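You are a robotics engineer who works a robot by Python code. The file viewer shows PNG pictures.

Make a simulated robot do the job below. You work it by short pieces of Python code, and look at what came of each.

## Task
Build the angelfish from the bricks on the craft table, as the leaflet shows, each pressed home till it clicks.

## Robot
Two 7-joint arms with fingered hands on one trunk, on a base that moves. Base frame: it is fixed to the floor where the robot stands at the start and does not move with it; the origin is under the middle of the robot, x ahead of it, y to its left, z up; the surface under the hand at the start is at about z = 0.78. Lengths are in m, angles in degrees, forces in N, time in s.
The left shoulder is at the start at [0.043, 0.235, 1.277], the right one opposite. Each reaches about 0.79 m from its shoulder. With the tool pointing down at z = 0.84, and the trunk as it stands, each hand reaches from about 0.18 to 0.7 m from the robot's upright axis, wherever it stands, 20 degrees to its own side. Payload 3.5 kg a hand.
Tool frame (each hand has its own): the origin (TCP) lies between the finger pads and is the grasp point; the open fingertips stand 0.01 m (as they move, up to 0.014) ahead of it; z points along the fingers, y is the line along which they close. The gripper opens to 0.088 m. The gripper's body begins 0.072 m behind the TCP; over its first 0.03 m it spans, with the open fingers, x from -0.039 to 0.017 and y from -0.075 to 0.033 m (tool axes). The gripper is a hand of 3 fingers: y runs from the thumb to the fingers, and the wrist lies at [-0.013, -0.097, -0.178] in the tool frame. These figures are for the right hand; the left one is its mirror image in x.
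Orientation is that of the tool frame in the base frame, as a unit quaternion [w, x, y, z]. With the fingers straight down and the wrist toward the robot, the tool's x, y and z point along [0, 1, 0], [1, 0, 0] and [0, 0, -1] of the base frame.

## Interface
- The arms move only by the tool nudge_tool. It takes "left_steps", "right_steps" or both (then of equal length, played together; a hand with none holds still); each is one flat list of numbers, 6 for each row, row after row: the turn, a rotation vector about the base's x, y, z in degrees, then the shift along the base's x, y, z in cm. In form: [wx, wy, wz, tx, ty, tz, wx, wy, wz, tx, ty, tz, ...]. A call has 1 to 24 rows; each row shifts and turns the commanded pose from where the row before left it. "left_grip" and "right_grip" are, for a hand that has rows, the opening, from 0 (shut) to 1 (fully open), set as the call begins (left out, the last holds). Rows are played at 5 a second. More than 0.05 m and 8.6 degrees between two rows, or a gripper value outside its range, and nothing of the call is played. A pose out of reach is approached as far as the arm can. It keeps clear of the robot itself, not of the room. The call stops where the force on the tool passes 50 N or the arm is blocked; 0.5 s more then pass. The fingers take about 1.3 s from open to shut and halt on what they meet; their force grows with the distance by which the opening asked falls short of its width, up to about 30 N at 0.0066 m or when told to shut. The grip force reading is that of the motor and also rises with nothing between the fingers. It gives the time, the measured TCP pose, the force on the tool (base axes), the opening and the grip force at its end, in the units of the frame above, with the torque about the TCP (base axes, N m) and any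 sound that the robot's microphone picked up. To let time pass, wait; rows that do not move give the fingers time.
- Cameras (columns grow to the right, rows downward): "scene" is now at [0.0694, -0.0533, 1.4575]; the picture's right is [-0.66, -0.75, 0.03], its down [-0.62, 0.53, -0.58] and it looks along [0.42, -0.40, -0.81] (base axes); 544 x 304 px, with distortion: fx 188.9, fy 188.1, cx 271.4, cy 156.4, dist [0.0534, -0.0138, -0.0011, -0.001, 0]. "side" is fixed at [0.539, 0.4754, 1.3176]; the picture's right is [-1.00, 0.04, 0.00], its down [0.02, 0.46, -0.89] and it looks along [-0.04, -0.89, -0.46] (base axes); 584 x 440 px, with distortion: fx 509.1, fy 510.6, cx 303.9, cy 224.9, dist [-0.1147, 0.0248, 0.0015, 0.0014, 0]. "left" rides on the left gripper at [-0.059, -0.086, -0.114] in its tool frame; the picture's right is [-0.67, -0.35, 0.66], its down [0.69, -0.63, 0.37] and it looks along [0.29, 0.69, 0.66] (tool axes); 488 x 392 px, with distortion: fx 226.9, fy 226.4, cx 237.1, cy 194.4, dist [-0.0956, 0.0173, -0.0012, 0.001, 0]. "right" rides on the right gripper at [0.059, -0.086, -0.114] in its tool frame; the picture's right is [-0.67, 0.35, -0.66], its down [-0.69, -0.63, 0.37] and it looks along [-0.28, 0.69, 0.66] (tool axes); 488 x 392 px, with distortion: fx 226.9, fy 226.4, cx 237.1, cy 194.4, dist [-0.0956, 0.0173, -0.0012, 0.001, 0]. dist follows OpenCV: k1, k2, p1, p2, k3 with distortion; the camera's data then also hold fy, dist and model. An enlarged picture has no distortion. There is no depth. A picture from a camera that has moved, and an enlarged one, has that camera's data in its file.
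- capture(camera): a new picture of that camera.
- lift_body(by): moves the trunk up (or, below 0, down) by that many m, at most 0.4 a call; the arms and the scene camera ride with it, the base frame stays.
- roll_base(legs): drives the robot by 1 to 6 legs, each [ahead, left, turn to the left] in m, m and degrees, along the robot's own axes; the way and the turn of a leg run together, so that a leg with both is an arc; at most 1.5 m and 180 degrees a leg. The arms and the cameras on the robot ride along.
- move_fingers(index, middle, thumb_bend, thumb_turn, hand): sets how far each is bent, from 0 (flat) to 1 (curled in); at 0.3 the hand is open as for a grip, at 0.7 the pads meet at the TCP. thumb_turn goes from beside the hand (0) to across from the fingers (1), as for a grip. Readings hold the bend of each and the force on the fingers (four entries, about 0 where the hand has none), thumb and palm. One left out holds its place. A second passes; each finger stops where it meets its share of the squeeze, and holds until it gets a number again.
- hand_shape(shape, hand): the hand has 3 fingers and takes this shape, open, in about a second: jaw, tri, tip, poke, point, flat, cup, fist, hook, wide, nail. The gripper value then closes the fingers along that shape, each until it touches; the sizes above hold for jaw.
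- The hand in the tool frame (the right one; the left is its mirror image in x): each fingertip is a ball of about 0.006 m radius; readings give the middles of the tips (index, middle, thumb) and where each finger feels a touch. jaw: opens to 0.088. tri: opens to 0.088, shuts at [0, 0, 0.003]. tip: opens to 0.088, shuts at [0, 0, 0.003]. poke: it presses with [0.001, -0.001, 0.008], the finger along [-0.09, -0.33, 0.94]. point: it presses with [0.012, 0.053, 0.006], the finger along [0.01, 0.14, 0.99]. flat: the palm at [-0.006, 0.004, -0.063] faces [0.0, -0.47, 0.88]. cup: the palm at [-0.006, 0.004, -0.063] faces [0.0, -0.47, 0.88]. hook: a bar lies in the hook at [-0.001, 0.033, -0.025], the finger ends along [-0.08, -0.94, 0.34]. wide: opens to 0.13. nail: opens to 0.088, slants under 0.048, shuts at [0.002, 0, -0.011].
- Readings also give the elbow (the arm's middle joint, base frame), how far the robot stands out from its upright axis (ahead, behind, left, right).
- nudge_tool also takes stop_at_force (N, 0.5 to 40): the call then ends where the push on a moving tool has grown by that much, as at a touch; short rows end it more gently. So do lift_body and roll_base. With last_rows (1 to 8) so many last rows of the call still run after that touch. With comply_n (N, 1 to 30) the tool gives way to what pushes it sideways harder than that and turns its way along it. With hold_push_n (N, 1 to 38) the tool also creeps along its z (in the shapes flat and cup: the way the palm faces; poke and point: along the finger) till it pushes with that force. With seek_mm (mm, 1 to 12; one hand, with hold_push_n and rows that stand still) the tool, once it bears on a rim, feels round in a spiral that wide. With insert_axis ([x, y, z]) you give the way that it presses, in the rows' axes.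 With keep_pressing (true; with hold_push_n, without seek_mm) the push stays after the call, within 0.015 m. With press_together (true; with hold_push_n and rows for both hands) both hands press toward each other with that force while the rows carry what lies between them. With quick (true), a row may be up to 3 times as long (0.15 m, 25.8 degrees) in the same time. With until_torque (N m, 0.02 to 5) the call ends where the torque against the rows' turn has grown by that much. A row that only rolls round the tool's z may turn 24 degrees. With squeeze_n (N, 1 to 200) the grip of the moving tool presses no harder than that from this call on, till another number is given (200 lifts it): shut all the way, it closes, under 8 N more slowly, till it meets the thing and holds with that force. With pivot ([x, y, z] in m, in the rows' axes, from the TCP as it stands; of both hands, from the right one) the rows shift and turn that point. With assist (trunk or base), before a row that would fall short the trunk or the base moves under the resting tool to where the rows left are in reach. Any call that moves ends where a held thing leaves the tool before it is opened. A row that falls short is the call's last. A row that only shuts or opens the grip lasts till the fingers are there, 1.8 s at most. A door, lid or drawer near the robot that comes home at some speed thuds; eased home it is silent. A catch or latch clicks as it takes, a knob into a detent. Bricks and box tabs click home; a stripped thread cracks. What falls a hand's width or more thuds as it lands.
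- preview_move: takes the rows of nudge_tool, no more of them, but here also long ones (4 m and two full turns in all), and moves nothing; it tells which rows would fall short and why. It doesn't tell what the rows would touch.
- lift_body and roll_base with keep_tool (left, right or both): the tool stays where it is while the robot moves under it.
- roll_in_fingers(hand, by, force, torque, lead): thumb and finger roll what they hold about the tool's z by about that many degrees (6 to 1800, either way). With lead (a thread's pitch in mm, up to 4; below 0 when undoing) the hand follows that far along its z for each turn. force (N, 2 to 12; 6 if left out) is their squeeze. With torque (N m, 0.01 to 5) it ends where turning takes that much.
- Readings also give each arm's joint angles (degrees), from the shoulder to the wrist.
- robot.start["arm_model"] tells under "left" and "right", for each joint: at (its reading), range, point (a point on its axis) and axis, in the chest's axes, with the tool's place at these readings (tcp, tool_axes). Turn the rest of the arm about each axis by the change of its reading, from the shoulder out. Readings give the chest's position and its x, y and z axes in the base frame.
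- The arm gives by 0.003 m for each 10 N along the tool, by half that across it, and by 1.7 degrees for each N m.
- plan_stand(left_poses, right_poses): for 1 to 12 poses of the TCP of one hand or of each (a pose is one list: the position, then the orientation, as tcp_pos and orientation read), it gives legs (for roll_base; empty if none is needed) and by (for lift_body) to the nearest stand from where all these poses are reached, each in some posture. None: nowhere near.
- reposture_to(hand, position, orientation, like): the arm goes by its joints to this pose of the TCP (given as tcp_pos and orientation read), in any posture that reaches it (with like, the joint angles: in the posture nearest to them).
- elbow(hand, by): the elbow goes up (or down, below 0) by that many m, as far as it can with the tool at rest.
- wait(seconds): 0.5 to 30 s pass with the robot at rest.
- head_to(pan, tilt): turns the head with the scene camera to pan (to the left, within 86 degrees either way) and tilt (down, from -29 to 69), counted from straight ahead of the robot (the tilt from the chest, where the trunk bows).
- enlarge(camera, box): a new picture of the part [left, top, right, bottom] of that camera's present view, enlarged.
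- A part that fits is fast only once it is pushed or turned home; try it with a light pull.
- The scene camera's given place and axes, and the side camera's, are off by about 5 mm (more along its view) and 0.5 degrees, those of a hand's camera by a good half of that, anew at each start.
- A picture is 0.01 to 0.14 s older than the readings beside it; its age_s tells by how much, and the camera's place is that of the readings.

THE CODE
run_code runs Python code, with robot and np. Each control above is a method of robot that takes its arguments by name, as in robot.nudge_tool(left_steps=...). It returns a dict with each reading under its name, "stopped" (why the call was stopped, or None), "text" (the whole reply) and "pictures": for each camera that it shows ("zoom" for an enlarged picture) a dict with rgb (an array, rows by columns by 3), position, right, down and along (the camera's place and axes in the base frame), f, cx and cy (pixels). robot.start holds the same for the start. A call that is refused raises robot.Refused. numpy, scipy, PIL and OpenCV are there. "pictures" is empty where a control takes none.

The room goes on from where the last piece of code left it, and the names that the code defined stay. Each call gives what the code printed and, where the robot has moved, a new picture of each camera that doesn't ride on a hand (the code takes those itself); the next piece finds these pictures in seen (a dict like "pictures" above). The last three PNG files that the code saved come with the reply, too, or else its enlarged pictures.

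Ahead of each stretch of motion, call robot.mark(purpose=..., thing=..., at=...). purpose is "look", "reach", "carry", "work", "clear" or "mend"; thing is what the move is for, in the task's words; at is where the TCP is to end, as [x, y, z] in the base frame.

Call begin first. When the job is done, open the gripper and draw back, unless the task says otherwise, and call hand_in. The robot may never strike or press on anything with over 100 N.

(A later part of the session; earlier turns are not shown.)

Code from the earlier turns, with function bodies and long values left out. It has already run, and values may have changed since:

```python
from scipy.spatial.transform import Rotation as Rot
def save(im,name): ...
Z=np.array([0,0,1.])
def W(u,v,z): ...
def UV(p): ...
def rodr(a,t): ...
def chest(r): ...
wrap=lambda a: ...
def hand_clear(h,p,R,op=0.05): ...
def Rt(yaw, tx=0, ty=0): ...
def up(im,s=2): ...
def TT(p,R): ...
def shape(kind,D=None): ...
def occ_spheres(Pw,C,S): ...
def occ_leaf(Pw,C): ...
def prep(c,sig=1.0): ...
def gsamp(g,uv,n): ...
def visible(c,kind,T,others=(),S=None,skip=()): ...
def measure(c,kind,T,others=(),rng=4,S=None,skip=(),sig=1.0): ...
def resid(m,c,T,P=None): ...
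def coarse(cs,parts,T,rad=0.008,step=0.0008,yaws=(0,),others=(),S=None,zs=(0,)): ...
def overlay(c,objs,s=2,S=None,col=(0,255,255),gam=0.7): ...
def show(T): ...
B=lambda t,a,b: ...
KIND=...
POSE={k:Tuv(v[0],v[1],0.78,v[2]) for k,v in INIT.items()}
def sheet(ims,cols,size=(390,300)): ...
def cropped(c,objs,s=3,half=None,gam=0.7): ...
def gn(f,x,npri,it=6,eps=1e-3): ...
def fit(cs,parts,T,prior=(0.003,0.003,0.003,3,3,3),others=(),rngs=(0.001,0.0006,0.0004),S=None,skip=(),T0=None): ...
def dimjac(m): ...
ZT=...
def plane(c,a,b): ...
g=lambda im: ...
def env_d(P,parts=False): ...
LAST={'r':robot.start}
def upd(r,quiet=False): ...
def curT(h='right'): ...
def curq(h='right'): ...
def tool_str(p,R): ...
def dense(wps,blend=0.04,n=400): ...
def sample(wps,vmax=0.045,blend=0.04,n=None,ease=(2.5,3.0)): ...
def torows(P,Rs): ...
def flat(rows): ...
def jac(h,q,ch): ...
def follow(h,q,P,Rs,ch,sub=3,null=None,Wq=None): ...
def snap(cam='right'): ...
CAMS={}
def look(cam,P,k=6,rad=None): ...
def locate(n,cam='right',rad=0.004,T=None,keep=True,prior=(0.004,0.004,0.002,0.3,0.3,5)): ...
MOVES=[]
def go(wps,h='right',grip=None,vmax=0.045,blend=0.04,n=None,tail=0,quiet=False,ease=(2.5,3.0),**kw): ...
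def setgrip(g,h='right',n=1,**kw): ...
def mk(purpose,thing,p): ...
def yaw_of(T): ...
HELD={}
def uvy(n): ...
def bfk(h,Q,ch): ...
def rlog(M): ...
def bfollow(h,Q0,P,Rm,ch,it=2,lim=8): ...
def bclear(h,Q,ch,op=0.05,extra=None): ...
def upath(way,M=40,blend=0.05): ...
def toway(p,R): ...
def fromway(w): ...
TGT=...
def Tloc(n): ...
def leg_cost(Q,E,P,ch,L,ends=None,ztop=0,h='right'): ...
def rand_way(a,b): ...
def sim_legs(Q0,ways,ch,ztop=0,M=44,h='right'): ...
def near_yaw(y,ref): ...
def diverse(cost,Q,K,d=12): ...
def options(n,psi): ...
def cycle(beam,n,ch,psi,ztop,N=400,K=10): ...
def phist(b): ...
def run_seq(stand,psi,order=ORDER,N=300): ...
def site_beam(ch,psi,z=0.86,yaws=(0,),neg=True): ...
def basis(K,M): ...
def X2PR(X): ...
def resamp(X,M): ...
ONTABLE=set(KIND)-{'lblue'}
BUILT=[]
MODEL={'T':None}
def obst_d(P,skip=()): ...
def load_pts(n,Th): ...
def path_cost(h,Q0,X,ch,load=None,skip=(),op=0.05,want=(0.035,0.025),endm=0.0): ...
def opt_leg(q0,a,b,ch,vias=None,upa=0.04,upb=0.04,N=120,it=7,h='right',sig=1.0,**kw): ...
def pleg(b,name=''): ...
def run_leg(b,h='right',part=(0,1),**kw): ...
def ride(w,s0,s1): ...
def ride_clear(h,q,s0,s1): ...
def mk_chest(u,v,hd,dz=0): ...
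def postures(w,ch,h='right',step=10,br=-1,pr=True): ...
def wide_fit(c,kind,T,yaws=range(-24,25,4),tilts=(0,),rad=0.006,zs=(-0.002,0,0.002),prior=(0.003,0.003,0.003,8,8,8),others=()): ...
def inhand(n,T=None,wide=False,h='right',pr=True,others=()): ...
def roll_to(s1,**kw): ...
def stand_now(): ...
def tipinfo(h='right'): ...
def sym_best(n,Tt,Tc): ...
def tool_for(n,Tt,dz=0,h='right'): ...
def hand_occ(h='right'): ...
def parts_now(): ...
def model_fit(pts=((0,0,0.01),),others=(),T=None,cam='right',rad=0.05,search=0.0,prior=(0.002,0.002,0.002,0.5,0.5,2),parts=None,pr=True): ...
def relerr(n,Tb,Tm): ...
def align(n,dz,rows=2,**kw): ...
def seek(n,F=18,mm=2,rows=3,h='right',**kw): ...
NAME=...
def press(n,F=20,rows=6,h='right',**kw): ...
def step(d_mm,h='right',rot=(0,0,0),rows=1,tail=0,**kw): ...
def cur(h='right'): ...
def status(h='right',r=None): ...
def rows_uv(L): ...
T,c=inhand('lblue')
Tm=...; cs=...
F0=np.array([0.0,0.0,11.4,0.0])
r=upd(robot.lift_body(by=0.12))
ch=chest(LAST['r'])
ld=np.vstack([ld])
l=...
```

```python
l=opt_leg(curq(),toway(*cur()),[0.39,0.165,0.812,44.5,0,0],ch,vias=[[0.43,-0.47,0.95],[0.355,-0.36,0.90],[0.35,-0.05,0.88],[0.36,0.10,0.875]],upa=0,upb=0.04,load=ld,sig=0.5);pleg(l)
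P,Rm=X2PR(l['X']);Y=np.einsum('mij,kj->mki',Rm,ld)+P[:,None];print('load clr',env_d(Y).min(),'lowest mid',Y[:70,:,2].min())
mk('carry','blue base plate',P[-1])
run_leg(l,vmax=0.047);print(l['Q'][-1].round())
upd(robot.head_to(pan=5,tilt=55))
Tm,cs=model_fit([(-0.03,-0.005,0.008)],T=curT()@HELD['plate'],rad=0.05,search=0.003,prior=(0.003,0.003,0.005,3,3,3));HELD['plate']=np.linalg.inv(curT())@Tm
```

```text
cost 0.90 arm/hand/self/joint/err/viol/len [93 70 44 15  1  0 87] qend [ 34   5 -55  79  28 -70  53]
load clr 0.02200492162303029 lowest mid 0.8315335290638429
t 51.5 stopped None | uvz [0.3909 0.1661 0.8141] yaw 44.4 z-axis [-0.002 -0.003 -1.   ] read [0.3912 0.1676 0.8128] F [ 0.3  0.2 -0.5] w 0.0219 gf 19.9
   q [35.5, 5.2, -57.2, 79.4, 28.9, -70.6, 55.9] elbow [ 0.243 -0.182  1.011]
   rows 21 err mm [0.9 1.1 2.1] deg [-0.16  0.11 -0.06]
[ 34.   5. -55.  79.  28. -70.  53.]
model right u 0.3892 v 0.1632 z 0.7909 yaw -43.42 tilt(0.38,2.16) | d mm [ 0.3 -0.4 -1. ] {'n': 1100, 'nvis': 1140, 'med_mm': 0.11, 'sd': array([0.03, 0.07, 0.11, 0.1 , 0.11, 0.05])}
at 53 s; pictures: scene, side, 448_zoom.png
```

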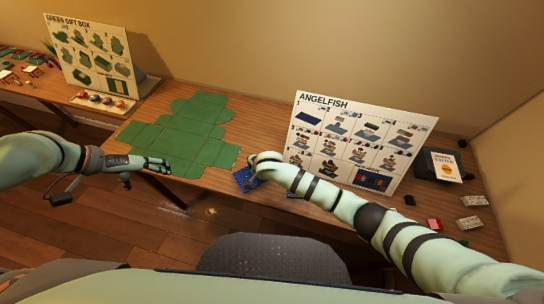

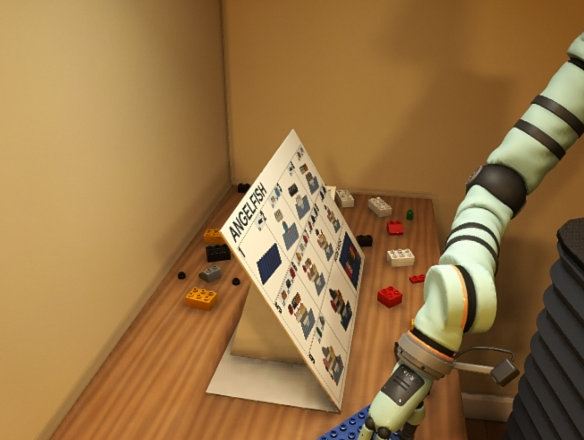

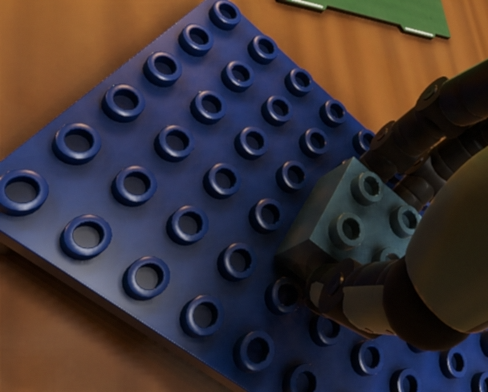

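```python
mk('carry','blue base plate',cur()[0]-[0,0,0.012])
r=upd(robot.nudge_tool(right_steps=rows_uv([(1,0,-5),(1,0,-4),(0,0,-2.5),(0,0,-2),(0,0,-1.5)]),stop_at_force=3));status('right',r)
MODEL['T']=curT()@HELD['plate']
Tm,cs=model_fit([(-0.03,-0.005,0.008)],rad=0.05,search=0.003,prior=(0.003,0.003,0.005,3,3,3));MODEL['T']=Tm
# white B goes on level 1, white A on level 3
TGT['whiteB'],TGT['whiteA']=(4.5,2.5,1),(2.5,2.5,3)
GH=0.0185
def grasp_way(n,yaw,tx=0,ty=0,off=0.0,gh=GH):
    T=POSE[n];y0=yaw_of(T);k=np.round((yaw-y0)/90)*90;yw=y0+k if KIND[n][0] not in('round','rplate') else yaw
    R=Rt(yw,tx,ty);Rv=Rt(yw);c=T[:3,3]+Rv[:,0]*off;c[2]=ZT+gh-0.0055
    p=c-R@np.array([-0.001,-0.002,0.0055]);return np.r_[UV(p),yw,tx,ty]
for ty in (-14,-17,-20):
    w=grasp_way('whiteB',19,0,ty);print(ty,hand_clear('right',*fromway(w)).min().round(3));postures(w,chest(LAST['r']),step=10,br=0)
```

```text
t 54.6 stopped stopped in row 5 (right hand): the force on the tool changed by as much as was asked; the commanded pose now lies on the row's line, as far along as the tool got | uvz [0.3925 0.167  0.8021] yaw 44.4 z-axis [-0.    -0.001 -1.   ] read [0.3924 0.166  0.8025] F [0.2 0.  0.7] w 0.0212 gf 20.3
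   q [35.3, 4.9, -57.7, 77.3, 27.7, -68.0, 55.3] elbow [ 0.245 -0.184  1.01 ]
   >> stopped in row 5 (right hand): the force on the tool changed by as much as was asked; the commanded pose now lies on the row's line, as far along as the tool got
model right u 0.3906 v 0.1648 z 0.7787 yaw -44.25 tilt(0.32,0.21) | d mm [-0.2  0.6  0. ] {'n': 1076, 'nvis': 1143, 'med_mm': 0.108, 'sd': array([0.03, 0.07, 0.1 , 0.1 , 0.11, 0.05])}
-14 0.024
    [ 15  51  11  32  95 -49 -65] elbow [ 0.2  -0.44  1.09] clr 19 269
    [  15   51   11   32 -111   49   89] elbow [ 0.2  -0.44  1.09] clr 19 269
    [ 15  57 -11  32 116 -41 -68] elbow [ 0.2  -0.46  1.1 ] clr 19 282
    [ 15  57 -11  32 -85  41  91] elbow [ 0.2  -0.46  1.1 ] clr 19 282
    [ 25  67 -64  33 -21  30  75] elbow [ 0.22 -0.47  1.14] clr 19 298
    [ 25  38  64  33  50 -66 -72] elbow [ 0.23 -0.4   1.07] clr 19 240
    [  35   68  -96   33 -146  -31 -106] elbow [ 0.24 -0.46  1.16] clr 19 298
    [ 35  37  96  33  23 -70 -82] elbow [ 0.26 -0.39  1.08] clr 19 238
    [ 35  68 -96  33  18  31  58] elbow [ 0.24 -0.46  1.16] clr 19 298
    [ 45  41 131  32  -9 -67 -96] elbow [ 0.28 -0.39  1.11] clr 19 250
    [ 45  41 131  32 135  67  47] elbow [ 0.28 -0.39  1.11] clr 19 250
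    [  45   65 -131   32 -108  -38 -116] elbow [ 0.26 -0.45  1.16] clr 19 293
    [  45   65 -131   32   53   38   45] elbow [ 0.26 -0.45  1.16] clr 19 293
-17 0.023
    [ 15  43  34  38  73 -55 -64] elbow [ 0.2  -0.42  1.06] clr 28 248
    [  15   43   34   38 -137   55   87] elbow [ 0.2  -0.42  1.06] clr 28 248
    [ 15  64 -34  38 134 -29 -73] elbow [ 0.2  -0.47  1.12] clr 28 296
    [ 15  64 -34  38 -60  29  93] elbow [ 0.2  -0.47  1.12] clr 28 296
    [ 25  70 -69  39 -12  23  72] elbow [ 0.22 -0.47  1.15] clr 28 303
    [ 25  34  68  39  46 -66 -73] elbow [ 0.23 -0.39  1.05] clr 28 226
    [  35   71  -96   39 -142  -25 -116] elbow [ 0.24 -0.47  1.16] clr 28 303
    [ 35  33  96  39  24 -70 -84] elbow [ 0.26 -0.37  1.07] clr 28 225
    [ 35  71 -96  39  25  25  52] elbow [ 0.24 -0.47  1.16] clr 28 303
    [ 45  37 124  38  -1 -68 -98] elbow [ 0.29 -0.37  1.1 ] clr 28 238
    [ 45  37 124  38 142  68  45] elbow [ 0.29 -0.37  1.1 ] clr 28 238
    [  45   68 -124   38 -109  -31 -126] elbow [ 0.26 -0.45  1.17] clr 28 298
    [  45   68 -124   38   55   31   38] elbow [ 0.26 -0.45  1.17] clr 28 298
-20 0.022
    [ 15  38  42  43  64 -56 -65] elbow [ 0.19 -0.41  1.05] clr 37 234
    [  15   38   42   43 -146   56   85] elbow [ 0.19 -0.41  1.05] clr 37 234
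    [ 15  67 -42  43 139 -21 -76] elbow [ 0.19 -0.48  1.13] clr 37 301
    [ 15  67 -42  43 -52  21  94] elbow [ 0.19 -0.48  1.13] clr 37 301
    [ 25  71 -71  43  -2  17  66] elbow [ 0.21 -0.48  1.16] clr 37 307
    [ 25  31  71  43  43 -66 -75] elbow [ 0.23 -0.38  1.04] clr 37 212
    [  35   72  -95   43 -135  -20 -128] elbow [ 0.24 -0.47  1.17] clr 37 306
    [ 35  30  95  43  25 -69 -86] elbow [ 0.26 -0.36  1.06] clr 37 213
    [ 35  72 -95  43  35  20  42] elbow [ 0.24 -0.47  1.17] clr 37 306
    [  45   33  121   43    4  -68 -100] elbow [ 0.29 -0.35  1.09] clr 37 227
    [ 45  33 121  43 147  68  43] elbow [ 0.29 -0.35  1.09] clr 37 227
    [  45   70 -121   43 -104  -27 -139] elbow [ 0.26 -0.46  1.18] clr 37 302
    [  45   70 -121   43   62   27   28] elbow [ 0.26 -0.46  1.18] clr 37 302
at 55 s; pictures: scene, side, 452_zoom.png
```

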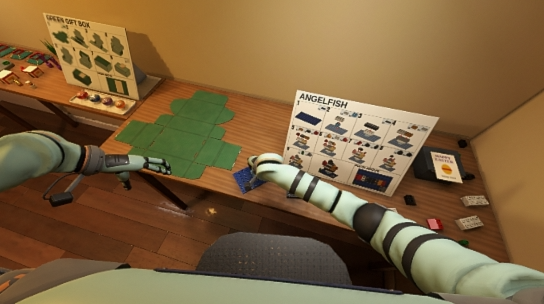

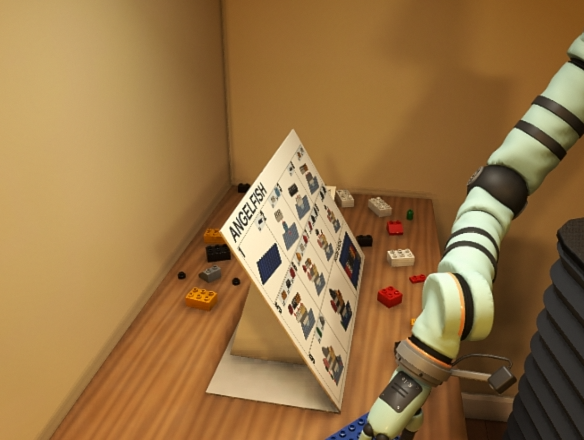

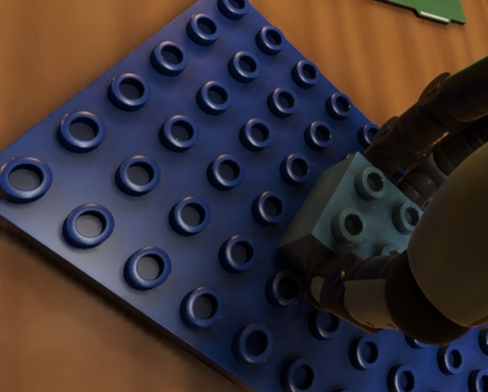

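```python
def held_from(n,w):
    return np.linalg.inv(TT(*fromway(w)))@POSE[n]
def place_way(n,Th,yaw,dz=0.0):
    Tt=MODEL['T']@Tloc(n);t,nx,ny=KIND[n];best=None
    ks=(0,) if t=='slope' else (0,90,180,270) if (nx==ny and t=='brick') else (0,180) if t in('brick','plate') else np.arange(0,360,1.0)
    for k in ks:
        w=toway(*(lambda T:(T[:3,3],T[:3,:3]))(Tt@TT([0,0,dz],rodr(Z,np.radians(k)))@np.linalg.inv(Th)));w[3]=yaw+wrap(w[3]-yaw)
        if best is None or abs(w[3]-yaw)<abs(best[3]-yaw): best=w
    return best
def wnow(ref=None):
    w=toway(*cur())
    if ref is not None: w[3]=ref+wrap(w[3]-ref)
    return w
def plan_cycle(n,gw,pyaw=45,v1=None,v2=None,ref=45,N=90,it=6,op=0.05,**kw):
    ch=chest(LAST['r']);a=wnow(ref);l1=opt_leg(curq(),a,gw,ch,vias=v1,upa=0.035,upb=0.05,skip=(n,),N=N,it=it,op=op,endm=0.01,**kw);pleg(l1,'  there')
    Th=held_from(n,gw);pw=place_way(n,Th,pyaw,0.006)
    l2=opt_leg(l1['Q'][-1],gw,pw,ch,vias=v2,upa=0.04,upb=0.035,skip=(n,),load=load_pts(n,Th),N=N,it=it,op=0.03,endm=0.01,**kw);pleg(l2,'  back ')
    return l1,l2
vf=[[0.35,0.05,0.88],[0.36,-0.25,0.87],[0.44,-0.52,0.88]]
PLN={}
for key,gw in {'a':grasp_way('whiteB',19,0,-16),'b':grasp_way('whiteB',19,0,-16,off=0.004),'c':grasp_way('whiteB',199,5,10)}.items():
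    print(key,gw);PLN[key]=plan_cycle('whiteB',gw,v1=vf,v2=vf[::-1])
```

```text
a [  0.5061  -0.6079   0.7974  19.1112   0.     -16.    ]
  there cost 1.40 arm/hand/self/joint/err/viol/len [25 26 52 22  2  0 86] qend [ 33  70 -90  37  16  26  58]
  back  cost 1.32 arm/hand/self/joint/err/viol/len [25 25 65 17  2  0 84] qend [ 45   4 -70  79  28 -84  69]
b [  0.5048  -0.6041   0.7974  19.1112   0.     -16.    ]
  there cost 1.25 arm/hand/self/joint/err/viol/len [29 28 52 25  2  0 90] qend [ 11  57  -9  39 109 -38 -63]
  back  cost 1.28 arm/hand/self/joint/err/viol/len [29 28 44 16  2  0 88] qend [ 39   1 -63  78  22 -84  62]
c [  0.5027  -0.6117   0.7978 199.1112   5.      10.    ]
  there cost 5.86 arm/hand/self/joint/err/viol/len [ 74  46  52   0  62   0 104] qend [  40   55  -51   25   96 -103 -172]
  back  cost 5.67 arm/hand/self/joint/err/viol/len [ 56  51 107   0  65   0  95] qend [ 45  11 -62  78  49 -65  57]
at 55 s; pictures: none, as the robot has not moved
```

```python
def go(wps,h='right',grip=None,vmax=0.045,blend=0.04,n=None,tail=0,head=0,pre=None,quiet=False,ease=(2.5,3.0),**kw):
    p,R=cur(h);P,Rs=sample([(p,R)]+list(wps),vmax,blend,n,ease);rows=torows(P,Rs)
    rows=np.vstack([np.zeros((head,6)),rows,np.zeros((tail,6))])
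    if pre is not None: rows=np.vstack([np.reshape(rows_uv(pre),(-1,6)),rows])
    q0=curq(h);ch=chest(LAST['r'])
    for i in range(0,len(rows),24):
        a={h+'_steps':flat(rows[i:i+24])}
        if grip is not None: a[h+'_grip']=grip
        r=upd(robot.nudge_tool(**a,**kw))
        if r['stopped']: break
    MOVES.append((h,q0,P,Rs,ch,curq(h),chest(LAST['r'])))
    if not quiet: status(h,r);print('   rows',len(rows),'err mm',(UV(cur(h)[0]-P[-1])*1000).round(1),'deg',np.degrees(UV((Rot.from_matrix(cur(h)[1])*Rs[-1].inv()).as_rotvec())).round(2))
    return r
def cut(l,dz):
    X=l['X'];d=np.linalg.norm(X[:,:3]-X[-1,:3],axis=1);i=np.where(d>dz)[0][-1];X=X[:i+2].copy();f=(d[i]-dz)/(d[i]-d[i+1]);X[-1]=X[-2]+(X[-1]-X[-2])*f
    return dict(l,X=X)
def mark_leg(purpose,n,l): mk(purpose,NAME[n],W(*l['X'][-1,:3]))
l=cut(PLN['b'][0],0.035);mark_leg('reach','whiteB',l)
run_leg(l,grip=0.58,head=1,vmax=0.048);print('pred',PLN['b'][0]['Q'][-6].round())
T,c=locate('whiteB');POSE['whiteB']=T
locate('whiteA');
save(up(CAMS['right',LAST['r']['time_s']]['rgb']),'b');save(overlay(c,[(KIND['whiteB'],T)],2),'a')
print(bclear('right',curq()[None],chest(LAST['r'])))
```

```text
t 61.2 stopped None | uvz [ 0.5027 -0.604   0.8318] yaw 19.1 z-axis [ 0.085 -0.258 -0.962] read [ 0.5024 -0.602   0.8309] F [ 0.5  0.2 -0.4] w 0.0511 gf 0.1
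   q [3.5, 64.9, -11.2, 54.2, 104.3, -36.0, -47.1] elbow [ 0.158 -0.493  1.122]
   rows 22 err mm [-1.7 -2.  -0.5] deg [ 0.09  0.18 -0.07]
pred [  1.  71. -14.  62. 104. -36. -38.]
whiteB right u 0.5060 v -0.6142 z 0.7795 yaw -70.75 tilt(-0.16,0.03) | d mm [ 1.  -3.3  0.4] {'n': 316, 'nvis': 319, 'med_mm': 0.1, 'sd': array([0.22, 0.24, 0.3 , 0.21, 0.2 , 0.17])}
whiteA right u 0.4162 v -0.5759 z 0.7801 yaw -62.11 tilt(0.02,-0.04) | d mm [ 1.3 -2.2  0.7] {'n': 286, 'nvis': 291, 'med_mm': 0.135, 'sd': array([0.13, 0.12, 0.31, 0.28, 0.25, 0.16])}
(array([0.0317]), array([0.0398]), array([0.3061]), array([52.2]))
at 61 s; pictures: scene, side, b.png, a.png
```

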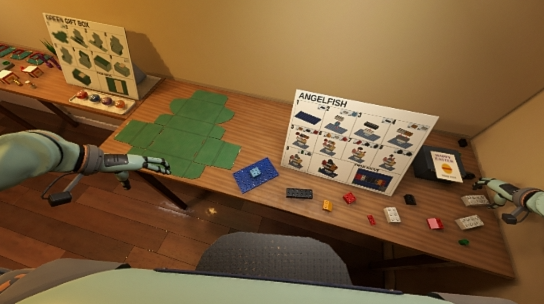

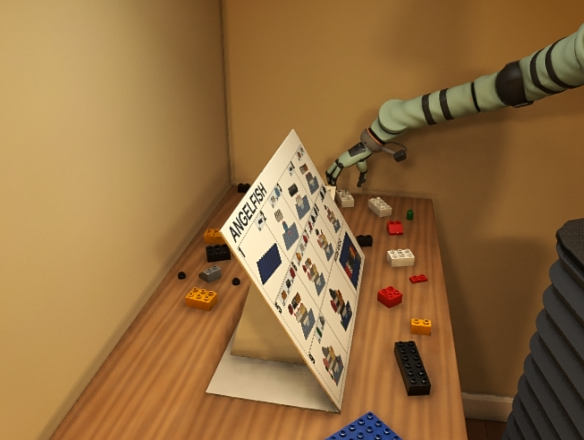

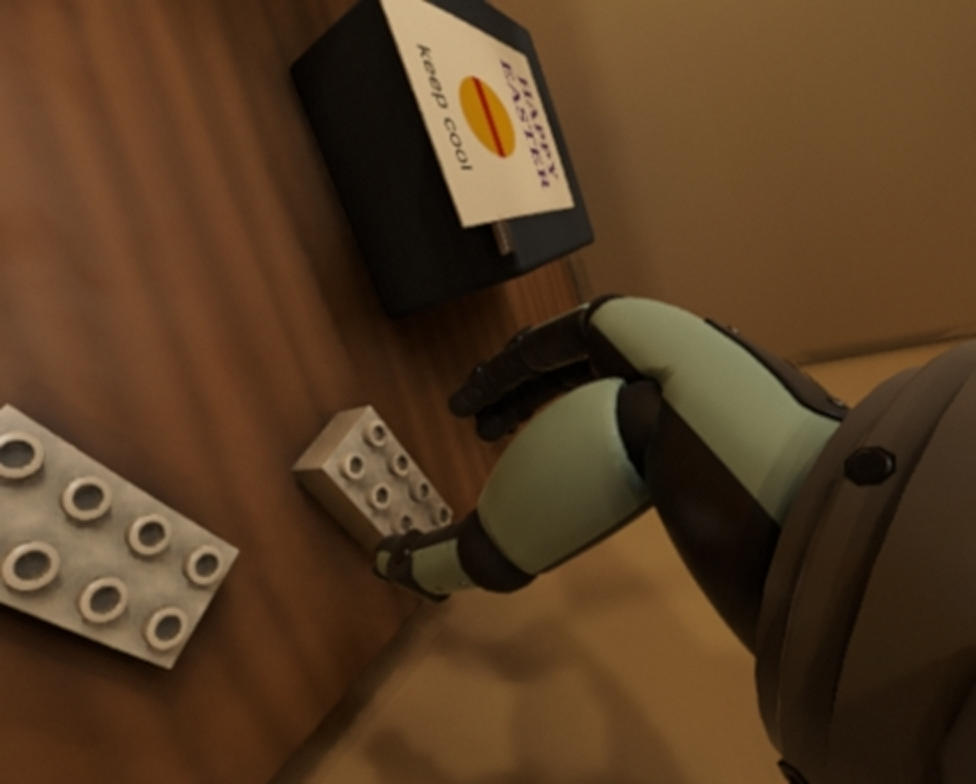

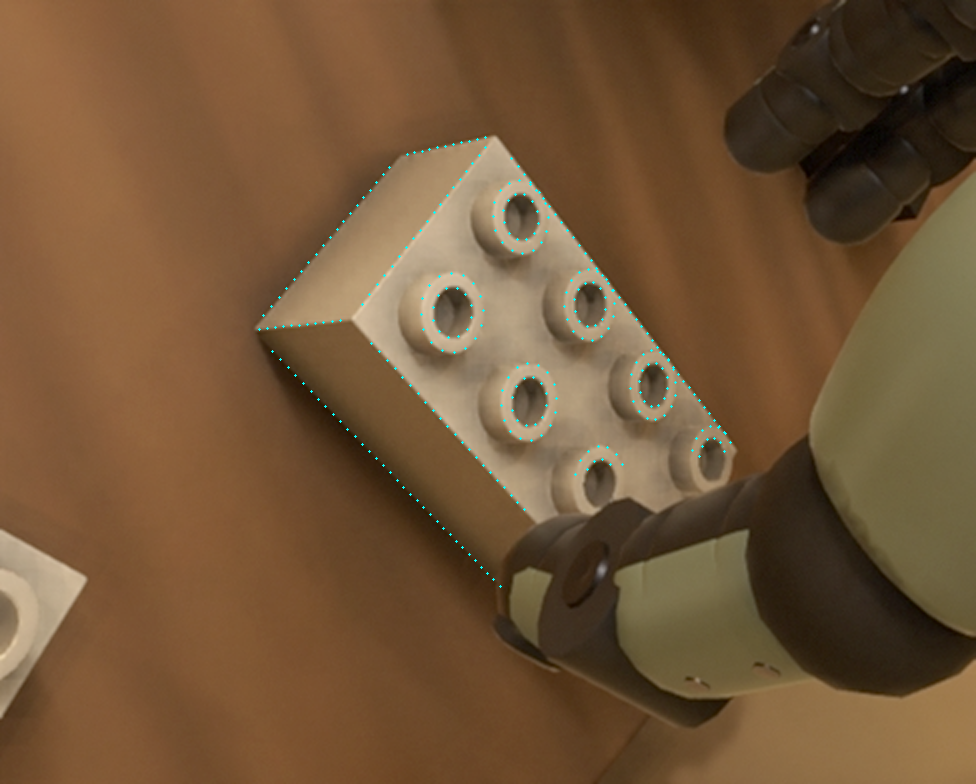

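```python
def pick(n,gw,sq=20,vmax=0.022):
    p,R=fromway(gw);mk('reach',NAME[n],p);go([(p,R)],vmax=vmax);setgrip(0,squeeze_n=sq);ONTABLE.discard(n)
    T,c=inhand(n,POSE[n]);return T,c
gw=grasp_way('whiteB',19,0,-16,off=0.001,gh=0.018)
T,c=pick('whiteB',gw);print(LAST['r'].get('right_touch'));save(overlay(c,[(KIND['whiteB'],T)],2),'a')
def plan_back(n,pyaw=45,v=None,ref=0,dz=0.011,N=90,it=6,upb=0.03,**kw):
    l=opt_leg(curq(),wnow(ref),place_way(n,HELD[n],pyaw,dz),chest(LAST['r']),vias=v,upa=0.04,upb=upb,skip=(n,),load=load_pts(n,HELD[n]),N=N,it=it,op=0.03,endm=0.01,**kw);pleg(l,'  back ');return l
l=plan_back('whiteB',v=vf[::-1])
```

```text
t 62.1 stopped None | uvz [ 0.5088 -0.607   0.7971] yaw 19.2 z-axis [ 0.096 -0.26  -0.961] read [ 0.5068 -0.6084  0.7962] F [ 0.5  0.6 -0.5] w 0.0511 gf 0.1
   q [9.7, 57.7, -8.1, 41.1, 107.4, -37.8, -61.0] elbow [ 0.182 -0.469  1.095]
   rows 2 err mm [2.1 3.3 0.2] deg [-0.   -0.29 -0.01]
t 63.6 stopped None | uvz [ 0.5086 -0.6075  0.7973] yaw 19.2 z-axis [ 0.095 -0.262 -0.96 ] read [ 0.5066 -0.6089  0.7964] F [0.3 0.4 0.2] w 0.0284 gf 19.9
   q [9.7, 57.7, -8.1, 41.1, 107.3, -37.8, -61.0] elbow [ 0.182 -0.469  1.097]
   tips [[0.0048, 0.0197, 0.0034], [-0.0089, 0.0192, 0.0023], [-0.0002, -0.0196, 0.0022]] ff [6.8, 3.8, 0.0, 0.0, 10.7, 0.0]
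held whiteB u 0.5081 v -0.6118 z 0.7791 yaw -71.21 tilt(0.10,0.72) in tool mm [ 1.32 -1.97 18.52] x-axis [-0.963 -0.008  0.268] z [-0.268  0.01  -0.963] {'n': 227, 'nvis': 232, 'med_mm': 0.097, 'sd': array([0.25, 0.24, 0.27, 0.29, 0.31, 0.2 ])}
[[0.0051, 0.0146, 0.0029], [-0.0085, 0.0157, 0.0032], [0.0006, -0.0161, 0.0018]]
  back  cost 1.42 arm/hand/self/joint/err/viol/len [26 28 42 18  3  0 85] qend [ 38   1 -61  80  22 -85  60]
at 64 s; pictures: scene, side, a.png
```

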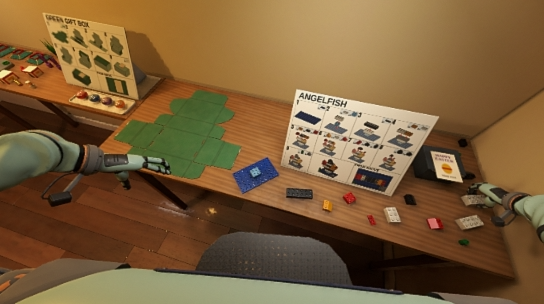

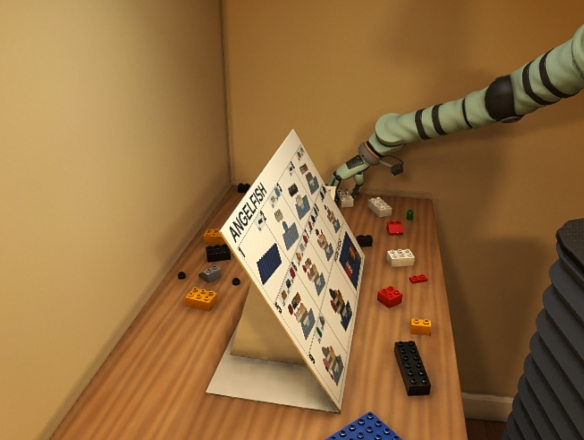

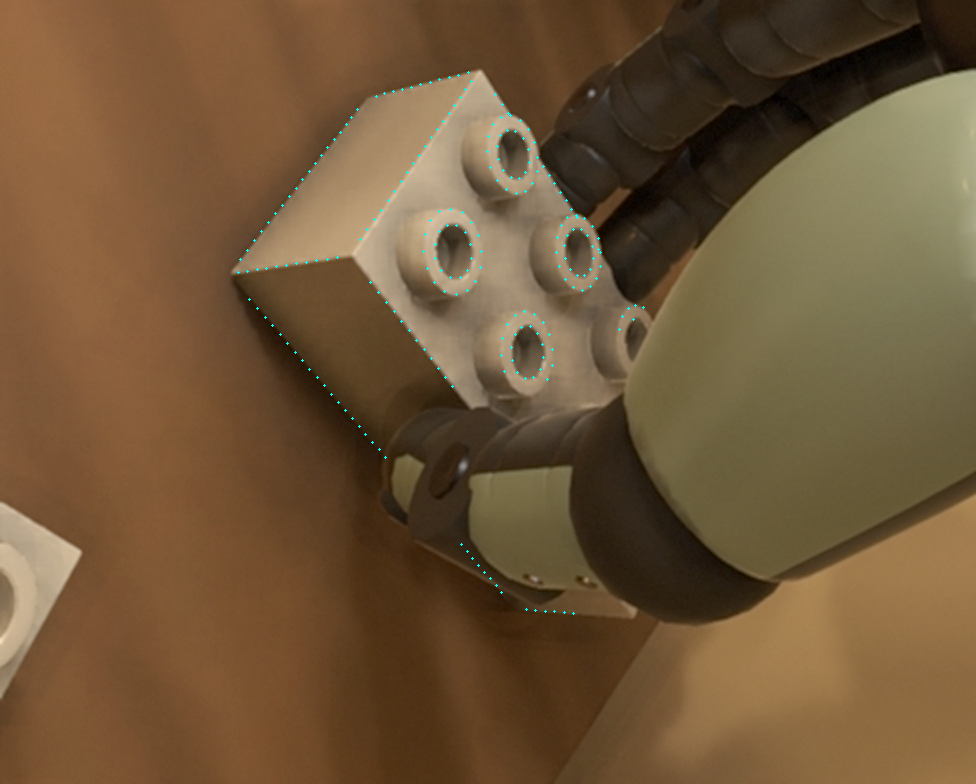

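```python
def built_objs(Tm=None):
    Tm=MODEL['T'] if Tm is None else Tm;return [(k,Tm@t) for k,t in parts_now()]
def check(n,search=0.004,pts=None,name='a',rad=0.045,prior=(0.003,0.003,0.003,0.7,0.7,2)):
    T,c=inhand(n,others=())
    z=Tloc(n)[2,3];sgn=1 if (curT()[:3,0]@MODEL['T'][:3,0])<0 else -1
    pts=pts or [(-0.045*sgn,-0.015*sgn,0.008),(Tloc(n)[0,3]-0.02*sgn,-0.012*sgn,max(z-0.01,0.008))]
    Tm,cs=model_fit(pts,others=[(KIND[n],T)],rad=rad,search=search,prior=prior);MODEL['T']=Tm
    e,a=relerr(n,T,Tm);objs=built_objs()+[(KIND[n],T)]
    if name: save(np.hstack([overlay(c_,objs,1.6) for c_ in (c,cs[-1])]),name)
    return e,a
l=plan_back('whiteB',v=vf[::-1],dz=0.013);mark_leg('carry','whiteB',l)
run_leg(l,vmax=0.048);print('pred',l['Q'][-1].round())
check('whiteB');save(up(CAMS['right',LAST['r']['time_s']]['rgb']),'b')
```

```text
back  cost 1.41 arm/hand/self/joint/err/viol/len [26 28 39 16  2  0 87] qend [ 37   1 -60  80  21 -85  59]
t 69.0 stopped None | uvz [0.3878 0.1661 0.8335] yaw 46.2 z-axis [ 0.195 -0.183 -0.964] read [0.3869 0.1661 0.8337] F [-0.   0.2 -0.4] w 0.0246 gf 20.6
   q [35.6, 0.7, -59.7, 81.3, 20.4, -85.2, 58.0] elbow [ 0.234 -0.163  1.011]
   rows 21 err mm [-1.7 -2.8 -2. ] deg [-0.07 -0.02  0.01]
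pred [ 37.   1. -60.  80.  21. -85.  59.]
held whiteB u 0.3898 v 0.1617 z 0.8148 yaw -45.07 tilt(0.20,-0.10) in tool mm [ 0.72 -1.92 19.28] x-axis [-0.962 -0.022  0.271] z [-0.271  0.004 -0.963] {'n': 217, 'nvis': 228, 'med_mm': 0.077, 'sd': array([0.23, 0.24, 0.28, 0.3 , 0.3 , 0.19])}
model right u 0.3905 v 0.1634 z 0.7786 yaw -44.44 tilt(0.03,-0.04) | d mm [-0.1 -1.4 -0.1] {'n': 2134, 'nvis': 2224, 'med_mm': 0.134, 'sd': array([0.04, 0.05, 0.06, 0.08, 0.06, 0.03])}
  >> whiteB off its seat (col,row,up) mm [ 0.63 -1.74 10.53] deg [-0.08  0.17 -0.63]
at 69 s; pictures: scene, side, a.png, b.png
```

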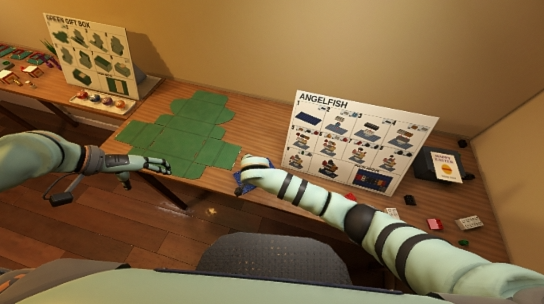

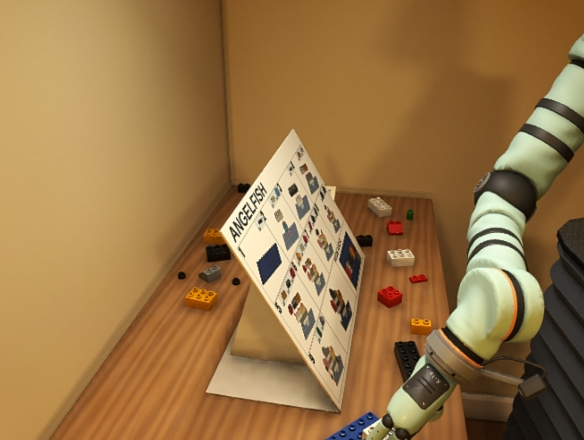

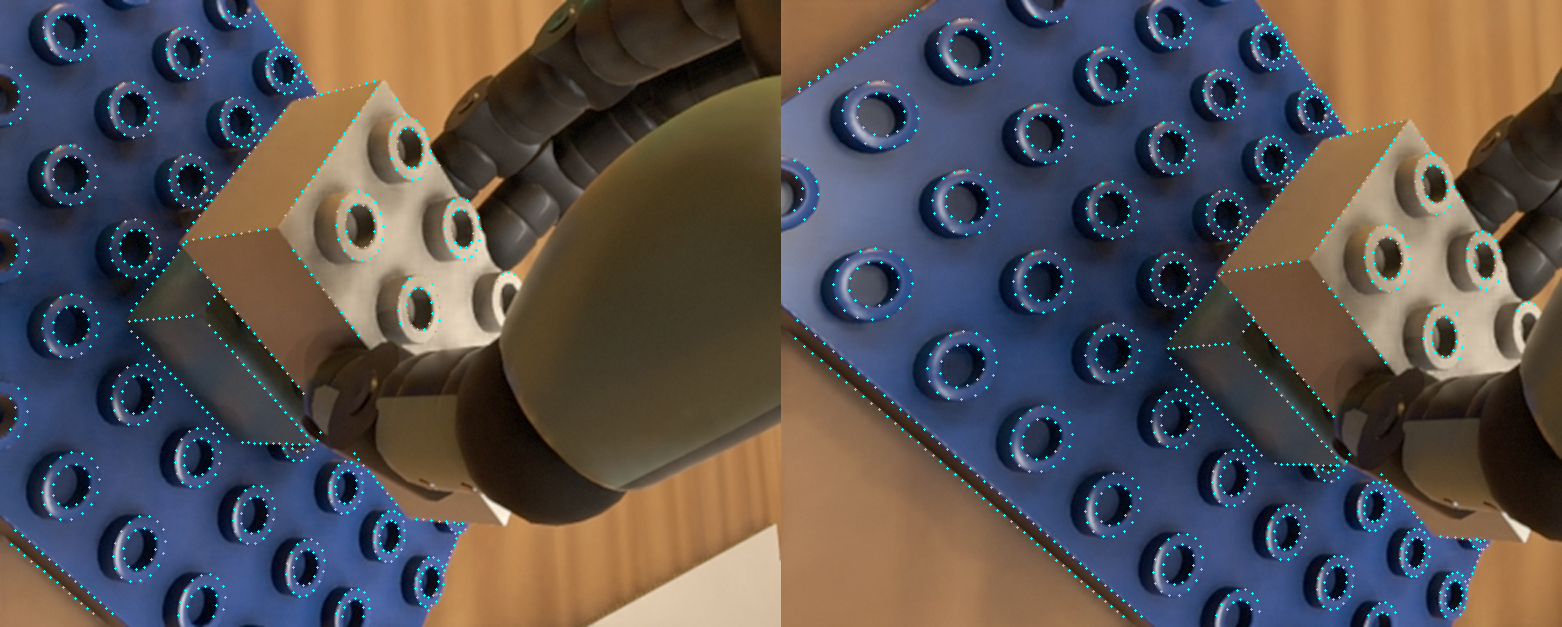

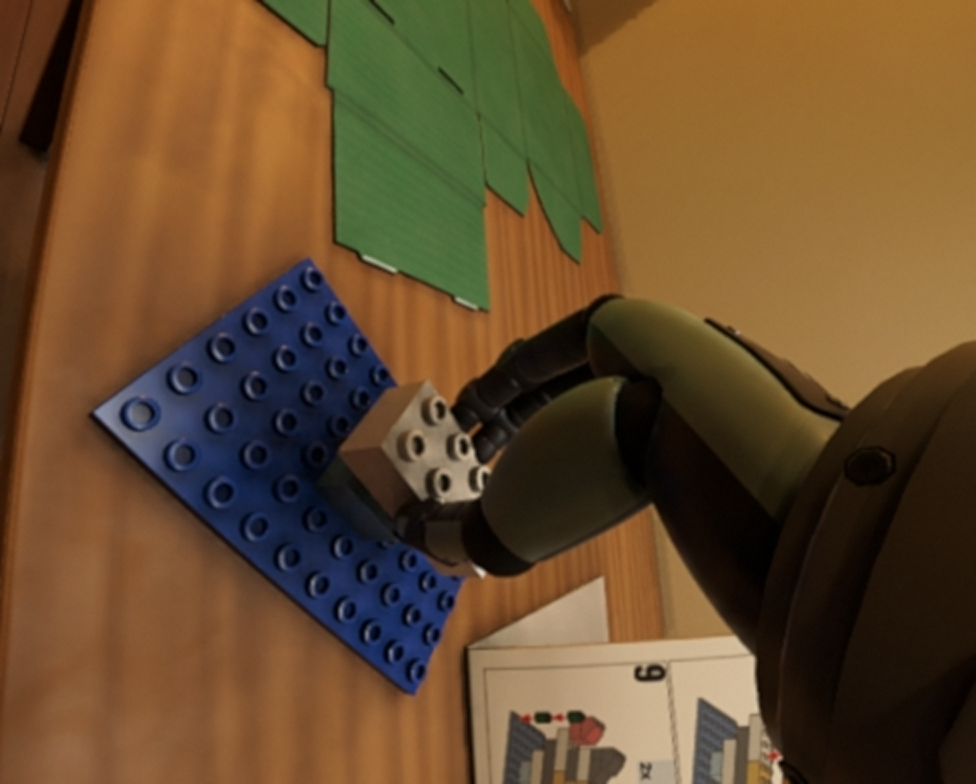

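```python
mk('carry',NAME['whiteB'],cur()[0]-[0,0,0.005])
align('whiteB',0.005)
e,a=check('whiteB',search=0.002)
def press(n,F=26,rows=7,h='right',sq=None,axis=(0,0,-1),**kw):
    mk('work',NAME[n],cur(h)[0]-[0,0,0.005])
    if sq: kw.update(squeeze_n=sq);kw[h+'_grip']=0
    r=upd(robot.nudge_tool(**{h+'_steps':[0]*6*rows},hold_push_n=F,insert_axis=[float(x) for x in axis],**kw));status(h,r);tipinfo(h);print('   mean',LAST['r'].get(h+'_mean force'),'torque',LAST['r'][h+'_ft_torque']);return r
def good(e,a): return np.linalg.norm(e[:2])<0.0007 and abs(a[2])<1.2 and np.abs(a[:2]).max()<2
if good(e,a):
    r=press('whiteB',24,sq=26);e,a=check('whiteB')
```

```text
t 69.7 stopped None | uvz [0.3878 0.1681 0.8291] yaw 46.8 z-axis [ 0.195 -0.184 -0.964] read [0.3892 0.1699 0.828 ] F [0.2 0.2 0.1] w 0.0246 gf 19.3
   q [36.0, 0.5, -60.1, 79.8, 20.2, -83.6, 57.5] elbow [ 0.231 -0.162  1.01 ]
   rows 2 err mm [-0.7  0.4  1.1] deg [-0.1   0.31 -0.  ]
held whiteB u 0.3897 v 0.1637 z 0.8104 yaw -44.41 tilt(0.36,0.08) in tool mm [ 0.75 -1.94 19.25] x-axis [-0.962 -0.022  0.271] z [-0.271  0.004 -0.963] {'n': 221, 'nvis': 228, 'med_mm': 0.083, 'sd': array([0.23, 0.24, 0.28, 0.29, 0.3 , 0.19])}
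model right u 0.3891 v 0.1632 z 0.7792 yaw -44.32 tilt(0.13,-0.00) | d mm [-1.4 -0.2  0.5] {'n': 2096, 'nvis': 2183, 'med_mm': 0.135, 'sd': array([0.04, 0.05, 0.06, 0.08, 0.06, 0.03])}
  >> whiteB off its seat (col,row,up) mm [0.01 0.69 5.64] deg [-0.21  0.11 -0.1 ]
t 71.4 stopped None | uvz [0.386  0.1688 0.8213] yaw 47.0 z-axis [ 0.206 -0.177 -0.962] read [0.3863 0.1709 0.8201] F [-1.3  0.5 22.1] w 0.0227 gf 26.3
   q [36.0, 0.1, -61.0, 77.8, 18.4, -80.9, 57.7] elbow [ 0.234 -0.16   1.012]
   >> heard: click
   t 71.4 tips [[0.0006, 0.0183, 0.0029], [-0.0112, 0.018, 0.0033], [-0.0022, -0.0201, 0.0019]] ff [17.8, 10.2, 0.1, 0.1, 28.0, 0.0] w 0.0227 gf 26.3
   mean [-0.34, 1.07, 15.07] torque [-0.1, -0.07, -0.02]
held whiteB u 0.3897 v 0.1628 z 0.8053 yaw -44.18 tilt(-0.37,-0.08) in tool mm [-2.24 -2.05 17.19] x-axis [-0.963 -0.021  0.267] z [-0.268  0.006 -0.964] {'n': 206, 'nvis': 215, 'med_mm': 0.077, 'sd': array([0.26, 0.26, 0.3 , 0.3 , 0.31, 0.2 ])}
model right u 0.3895 v 0.1627 z 0.7796 yaw -44.20 tilt(0.12,0.03) | d mm [ 0.3 -0.5  0.5] {'n': 1969, 'nvis': 2078, 'med_mm': 0.126, 'sd': array([0.04, 0.05, 0.06, 0.07, 0.06, 0.03])}
  >> whiteB off its seat (col,row,up) mm [0.12 0.15 0.09] deg [ 0.42 -0.28  0.02]
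at 71 s; pictures: scene, side, a.png
```

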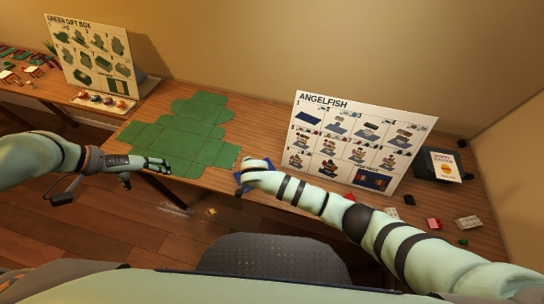

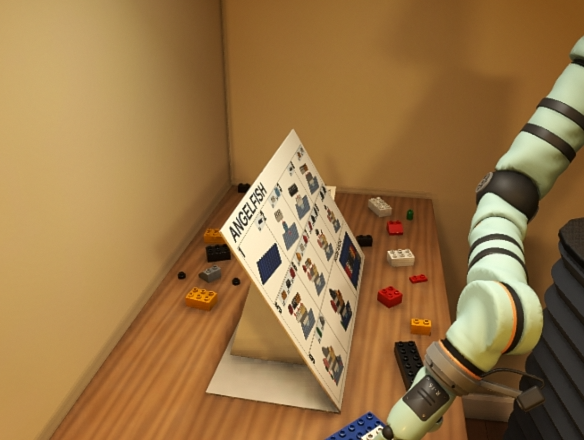

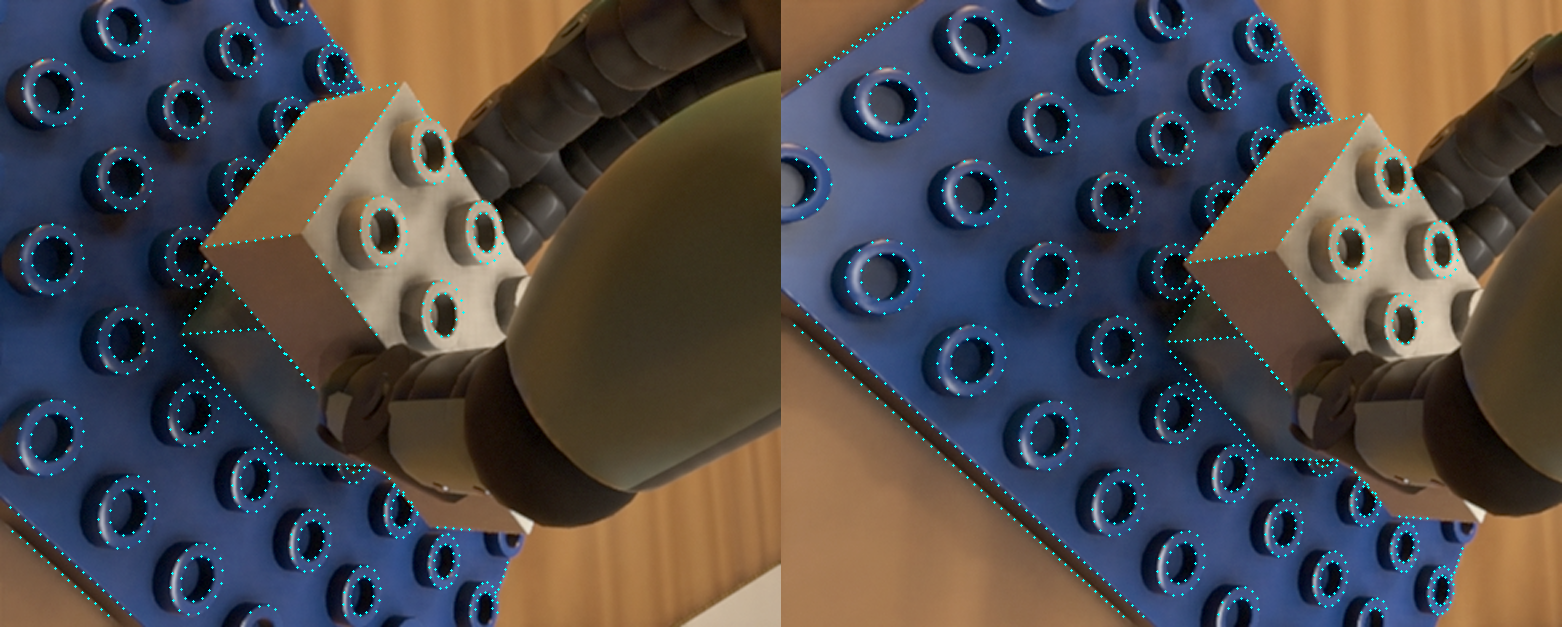

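```python
def done(n):
    if n not in BUILT: BUILT.append(n)
def unload(): 
    F=LAST['r']['right_force'][2];return [(0,0,max(F,0)*0.36),(0,0,0)] if F>3 else [(0,0,0)]
def fetch(n,l1,grip=0.58,dz=0.035,pre=None,**kw):
    l=cut(l1,dz);mark_leg('reach',n,l);r=run_leg(l,grip=grip,pre=unload() if pre is None else pre,vmax=0.048,**kw)
    T,c=locate(n,rad=0.005,prior=(0.004,0.004,0.004,0.4,0.4,5));POSE[n]=T;save(overlay(c,[(KIND[n],T)],2),'a');return r
def grasp_way(n,yaw,tx=0,ty=0,off=0.0,gh=GH):
    T=POSE[n];y0=yaw_of(T);k=np.round((yaw-y0)/90)*90;yw=y0+k if KIND[n][0] not in('round','rplate') else yaw
    R=Rt(yw,tx,ty);Rv=Rt(yw);c=T[:3,3]+Rv[:,0]*off;c[2]=T[2,3]+gh-0.0055
    p=c-R@np.array([-0.001,-0.002,0.0055]);return np.r_[UV(p),yw,tx,ty]
done('whiteB')
l1,l2=plan_cycle('blk6',grasp_way('blk6',12),N=60,it=5)
if l1['cost']<1: fetch('blk6',l1)
```

```text
there cost 0.67 arm/hand/self/joint/err/viol/len [143  66  17  24   0   0  32] qend [  7  19 -46 108  13 -87  79]
  back  cost 0.56 arm/hand/self/joint/err/viol/len [143  74  17  28   0   0  26] qend [ 34   5 -52  85  33 -78  52]
t 74.1 stopped None | uvz [ 0.3608 -0.0155  0.8306] yaw 12.6 z-axis [-0.005 -0.004 -1.   ] read [ 0.3636 -0.0147  0.8305] F [-0.4  0.2 -0.2] w 0.0506 gf 0.0
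   q [8.1, 18.3, -44.8, 113.6, 18.0, -95.5, 78.6] elbow [ 0.132 -0.299  0.967]
   rows 11 err mm [ 1.7 -2.9 -2.2] deg [-0.12  0.37  0.09]
blk6 right u 0.3549 v -0.0173 z 0.7791 yaw -77.79 tilt(0.04,-0.08) | d mm [-1.5 -1.5 -0.3] {'n': 389, 'nvis': 419, 'med_mm': 0.121, 'sd': array([0.13, 0.19, 0.29, 0.28, 0.24, 0.15])}
at 74 s; pictures: scene, side, a.png
```

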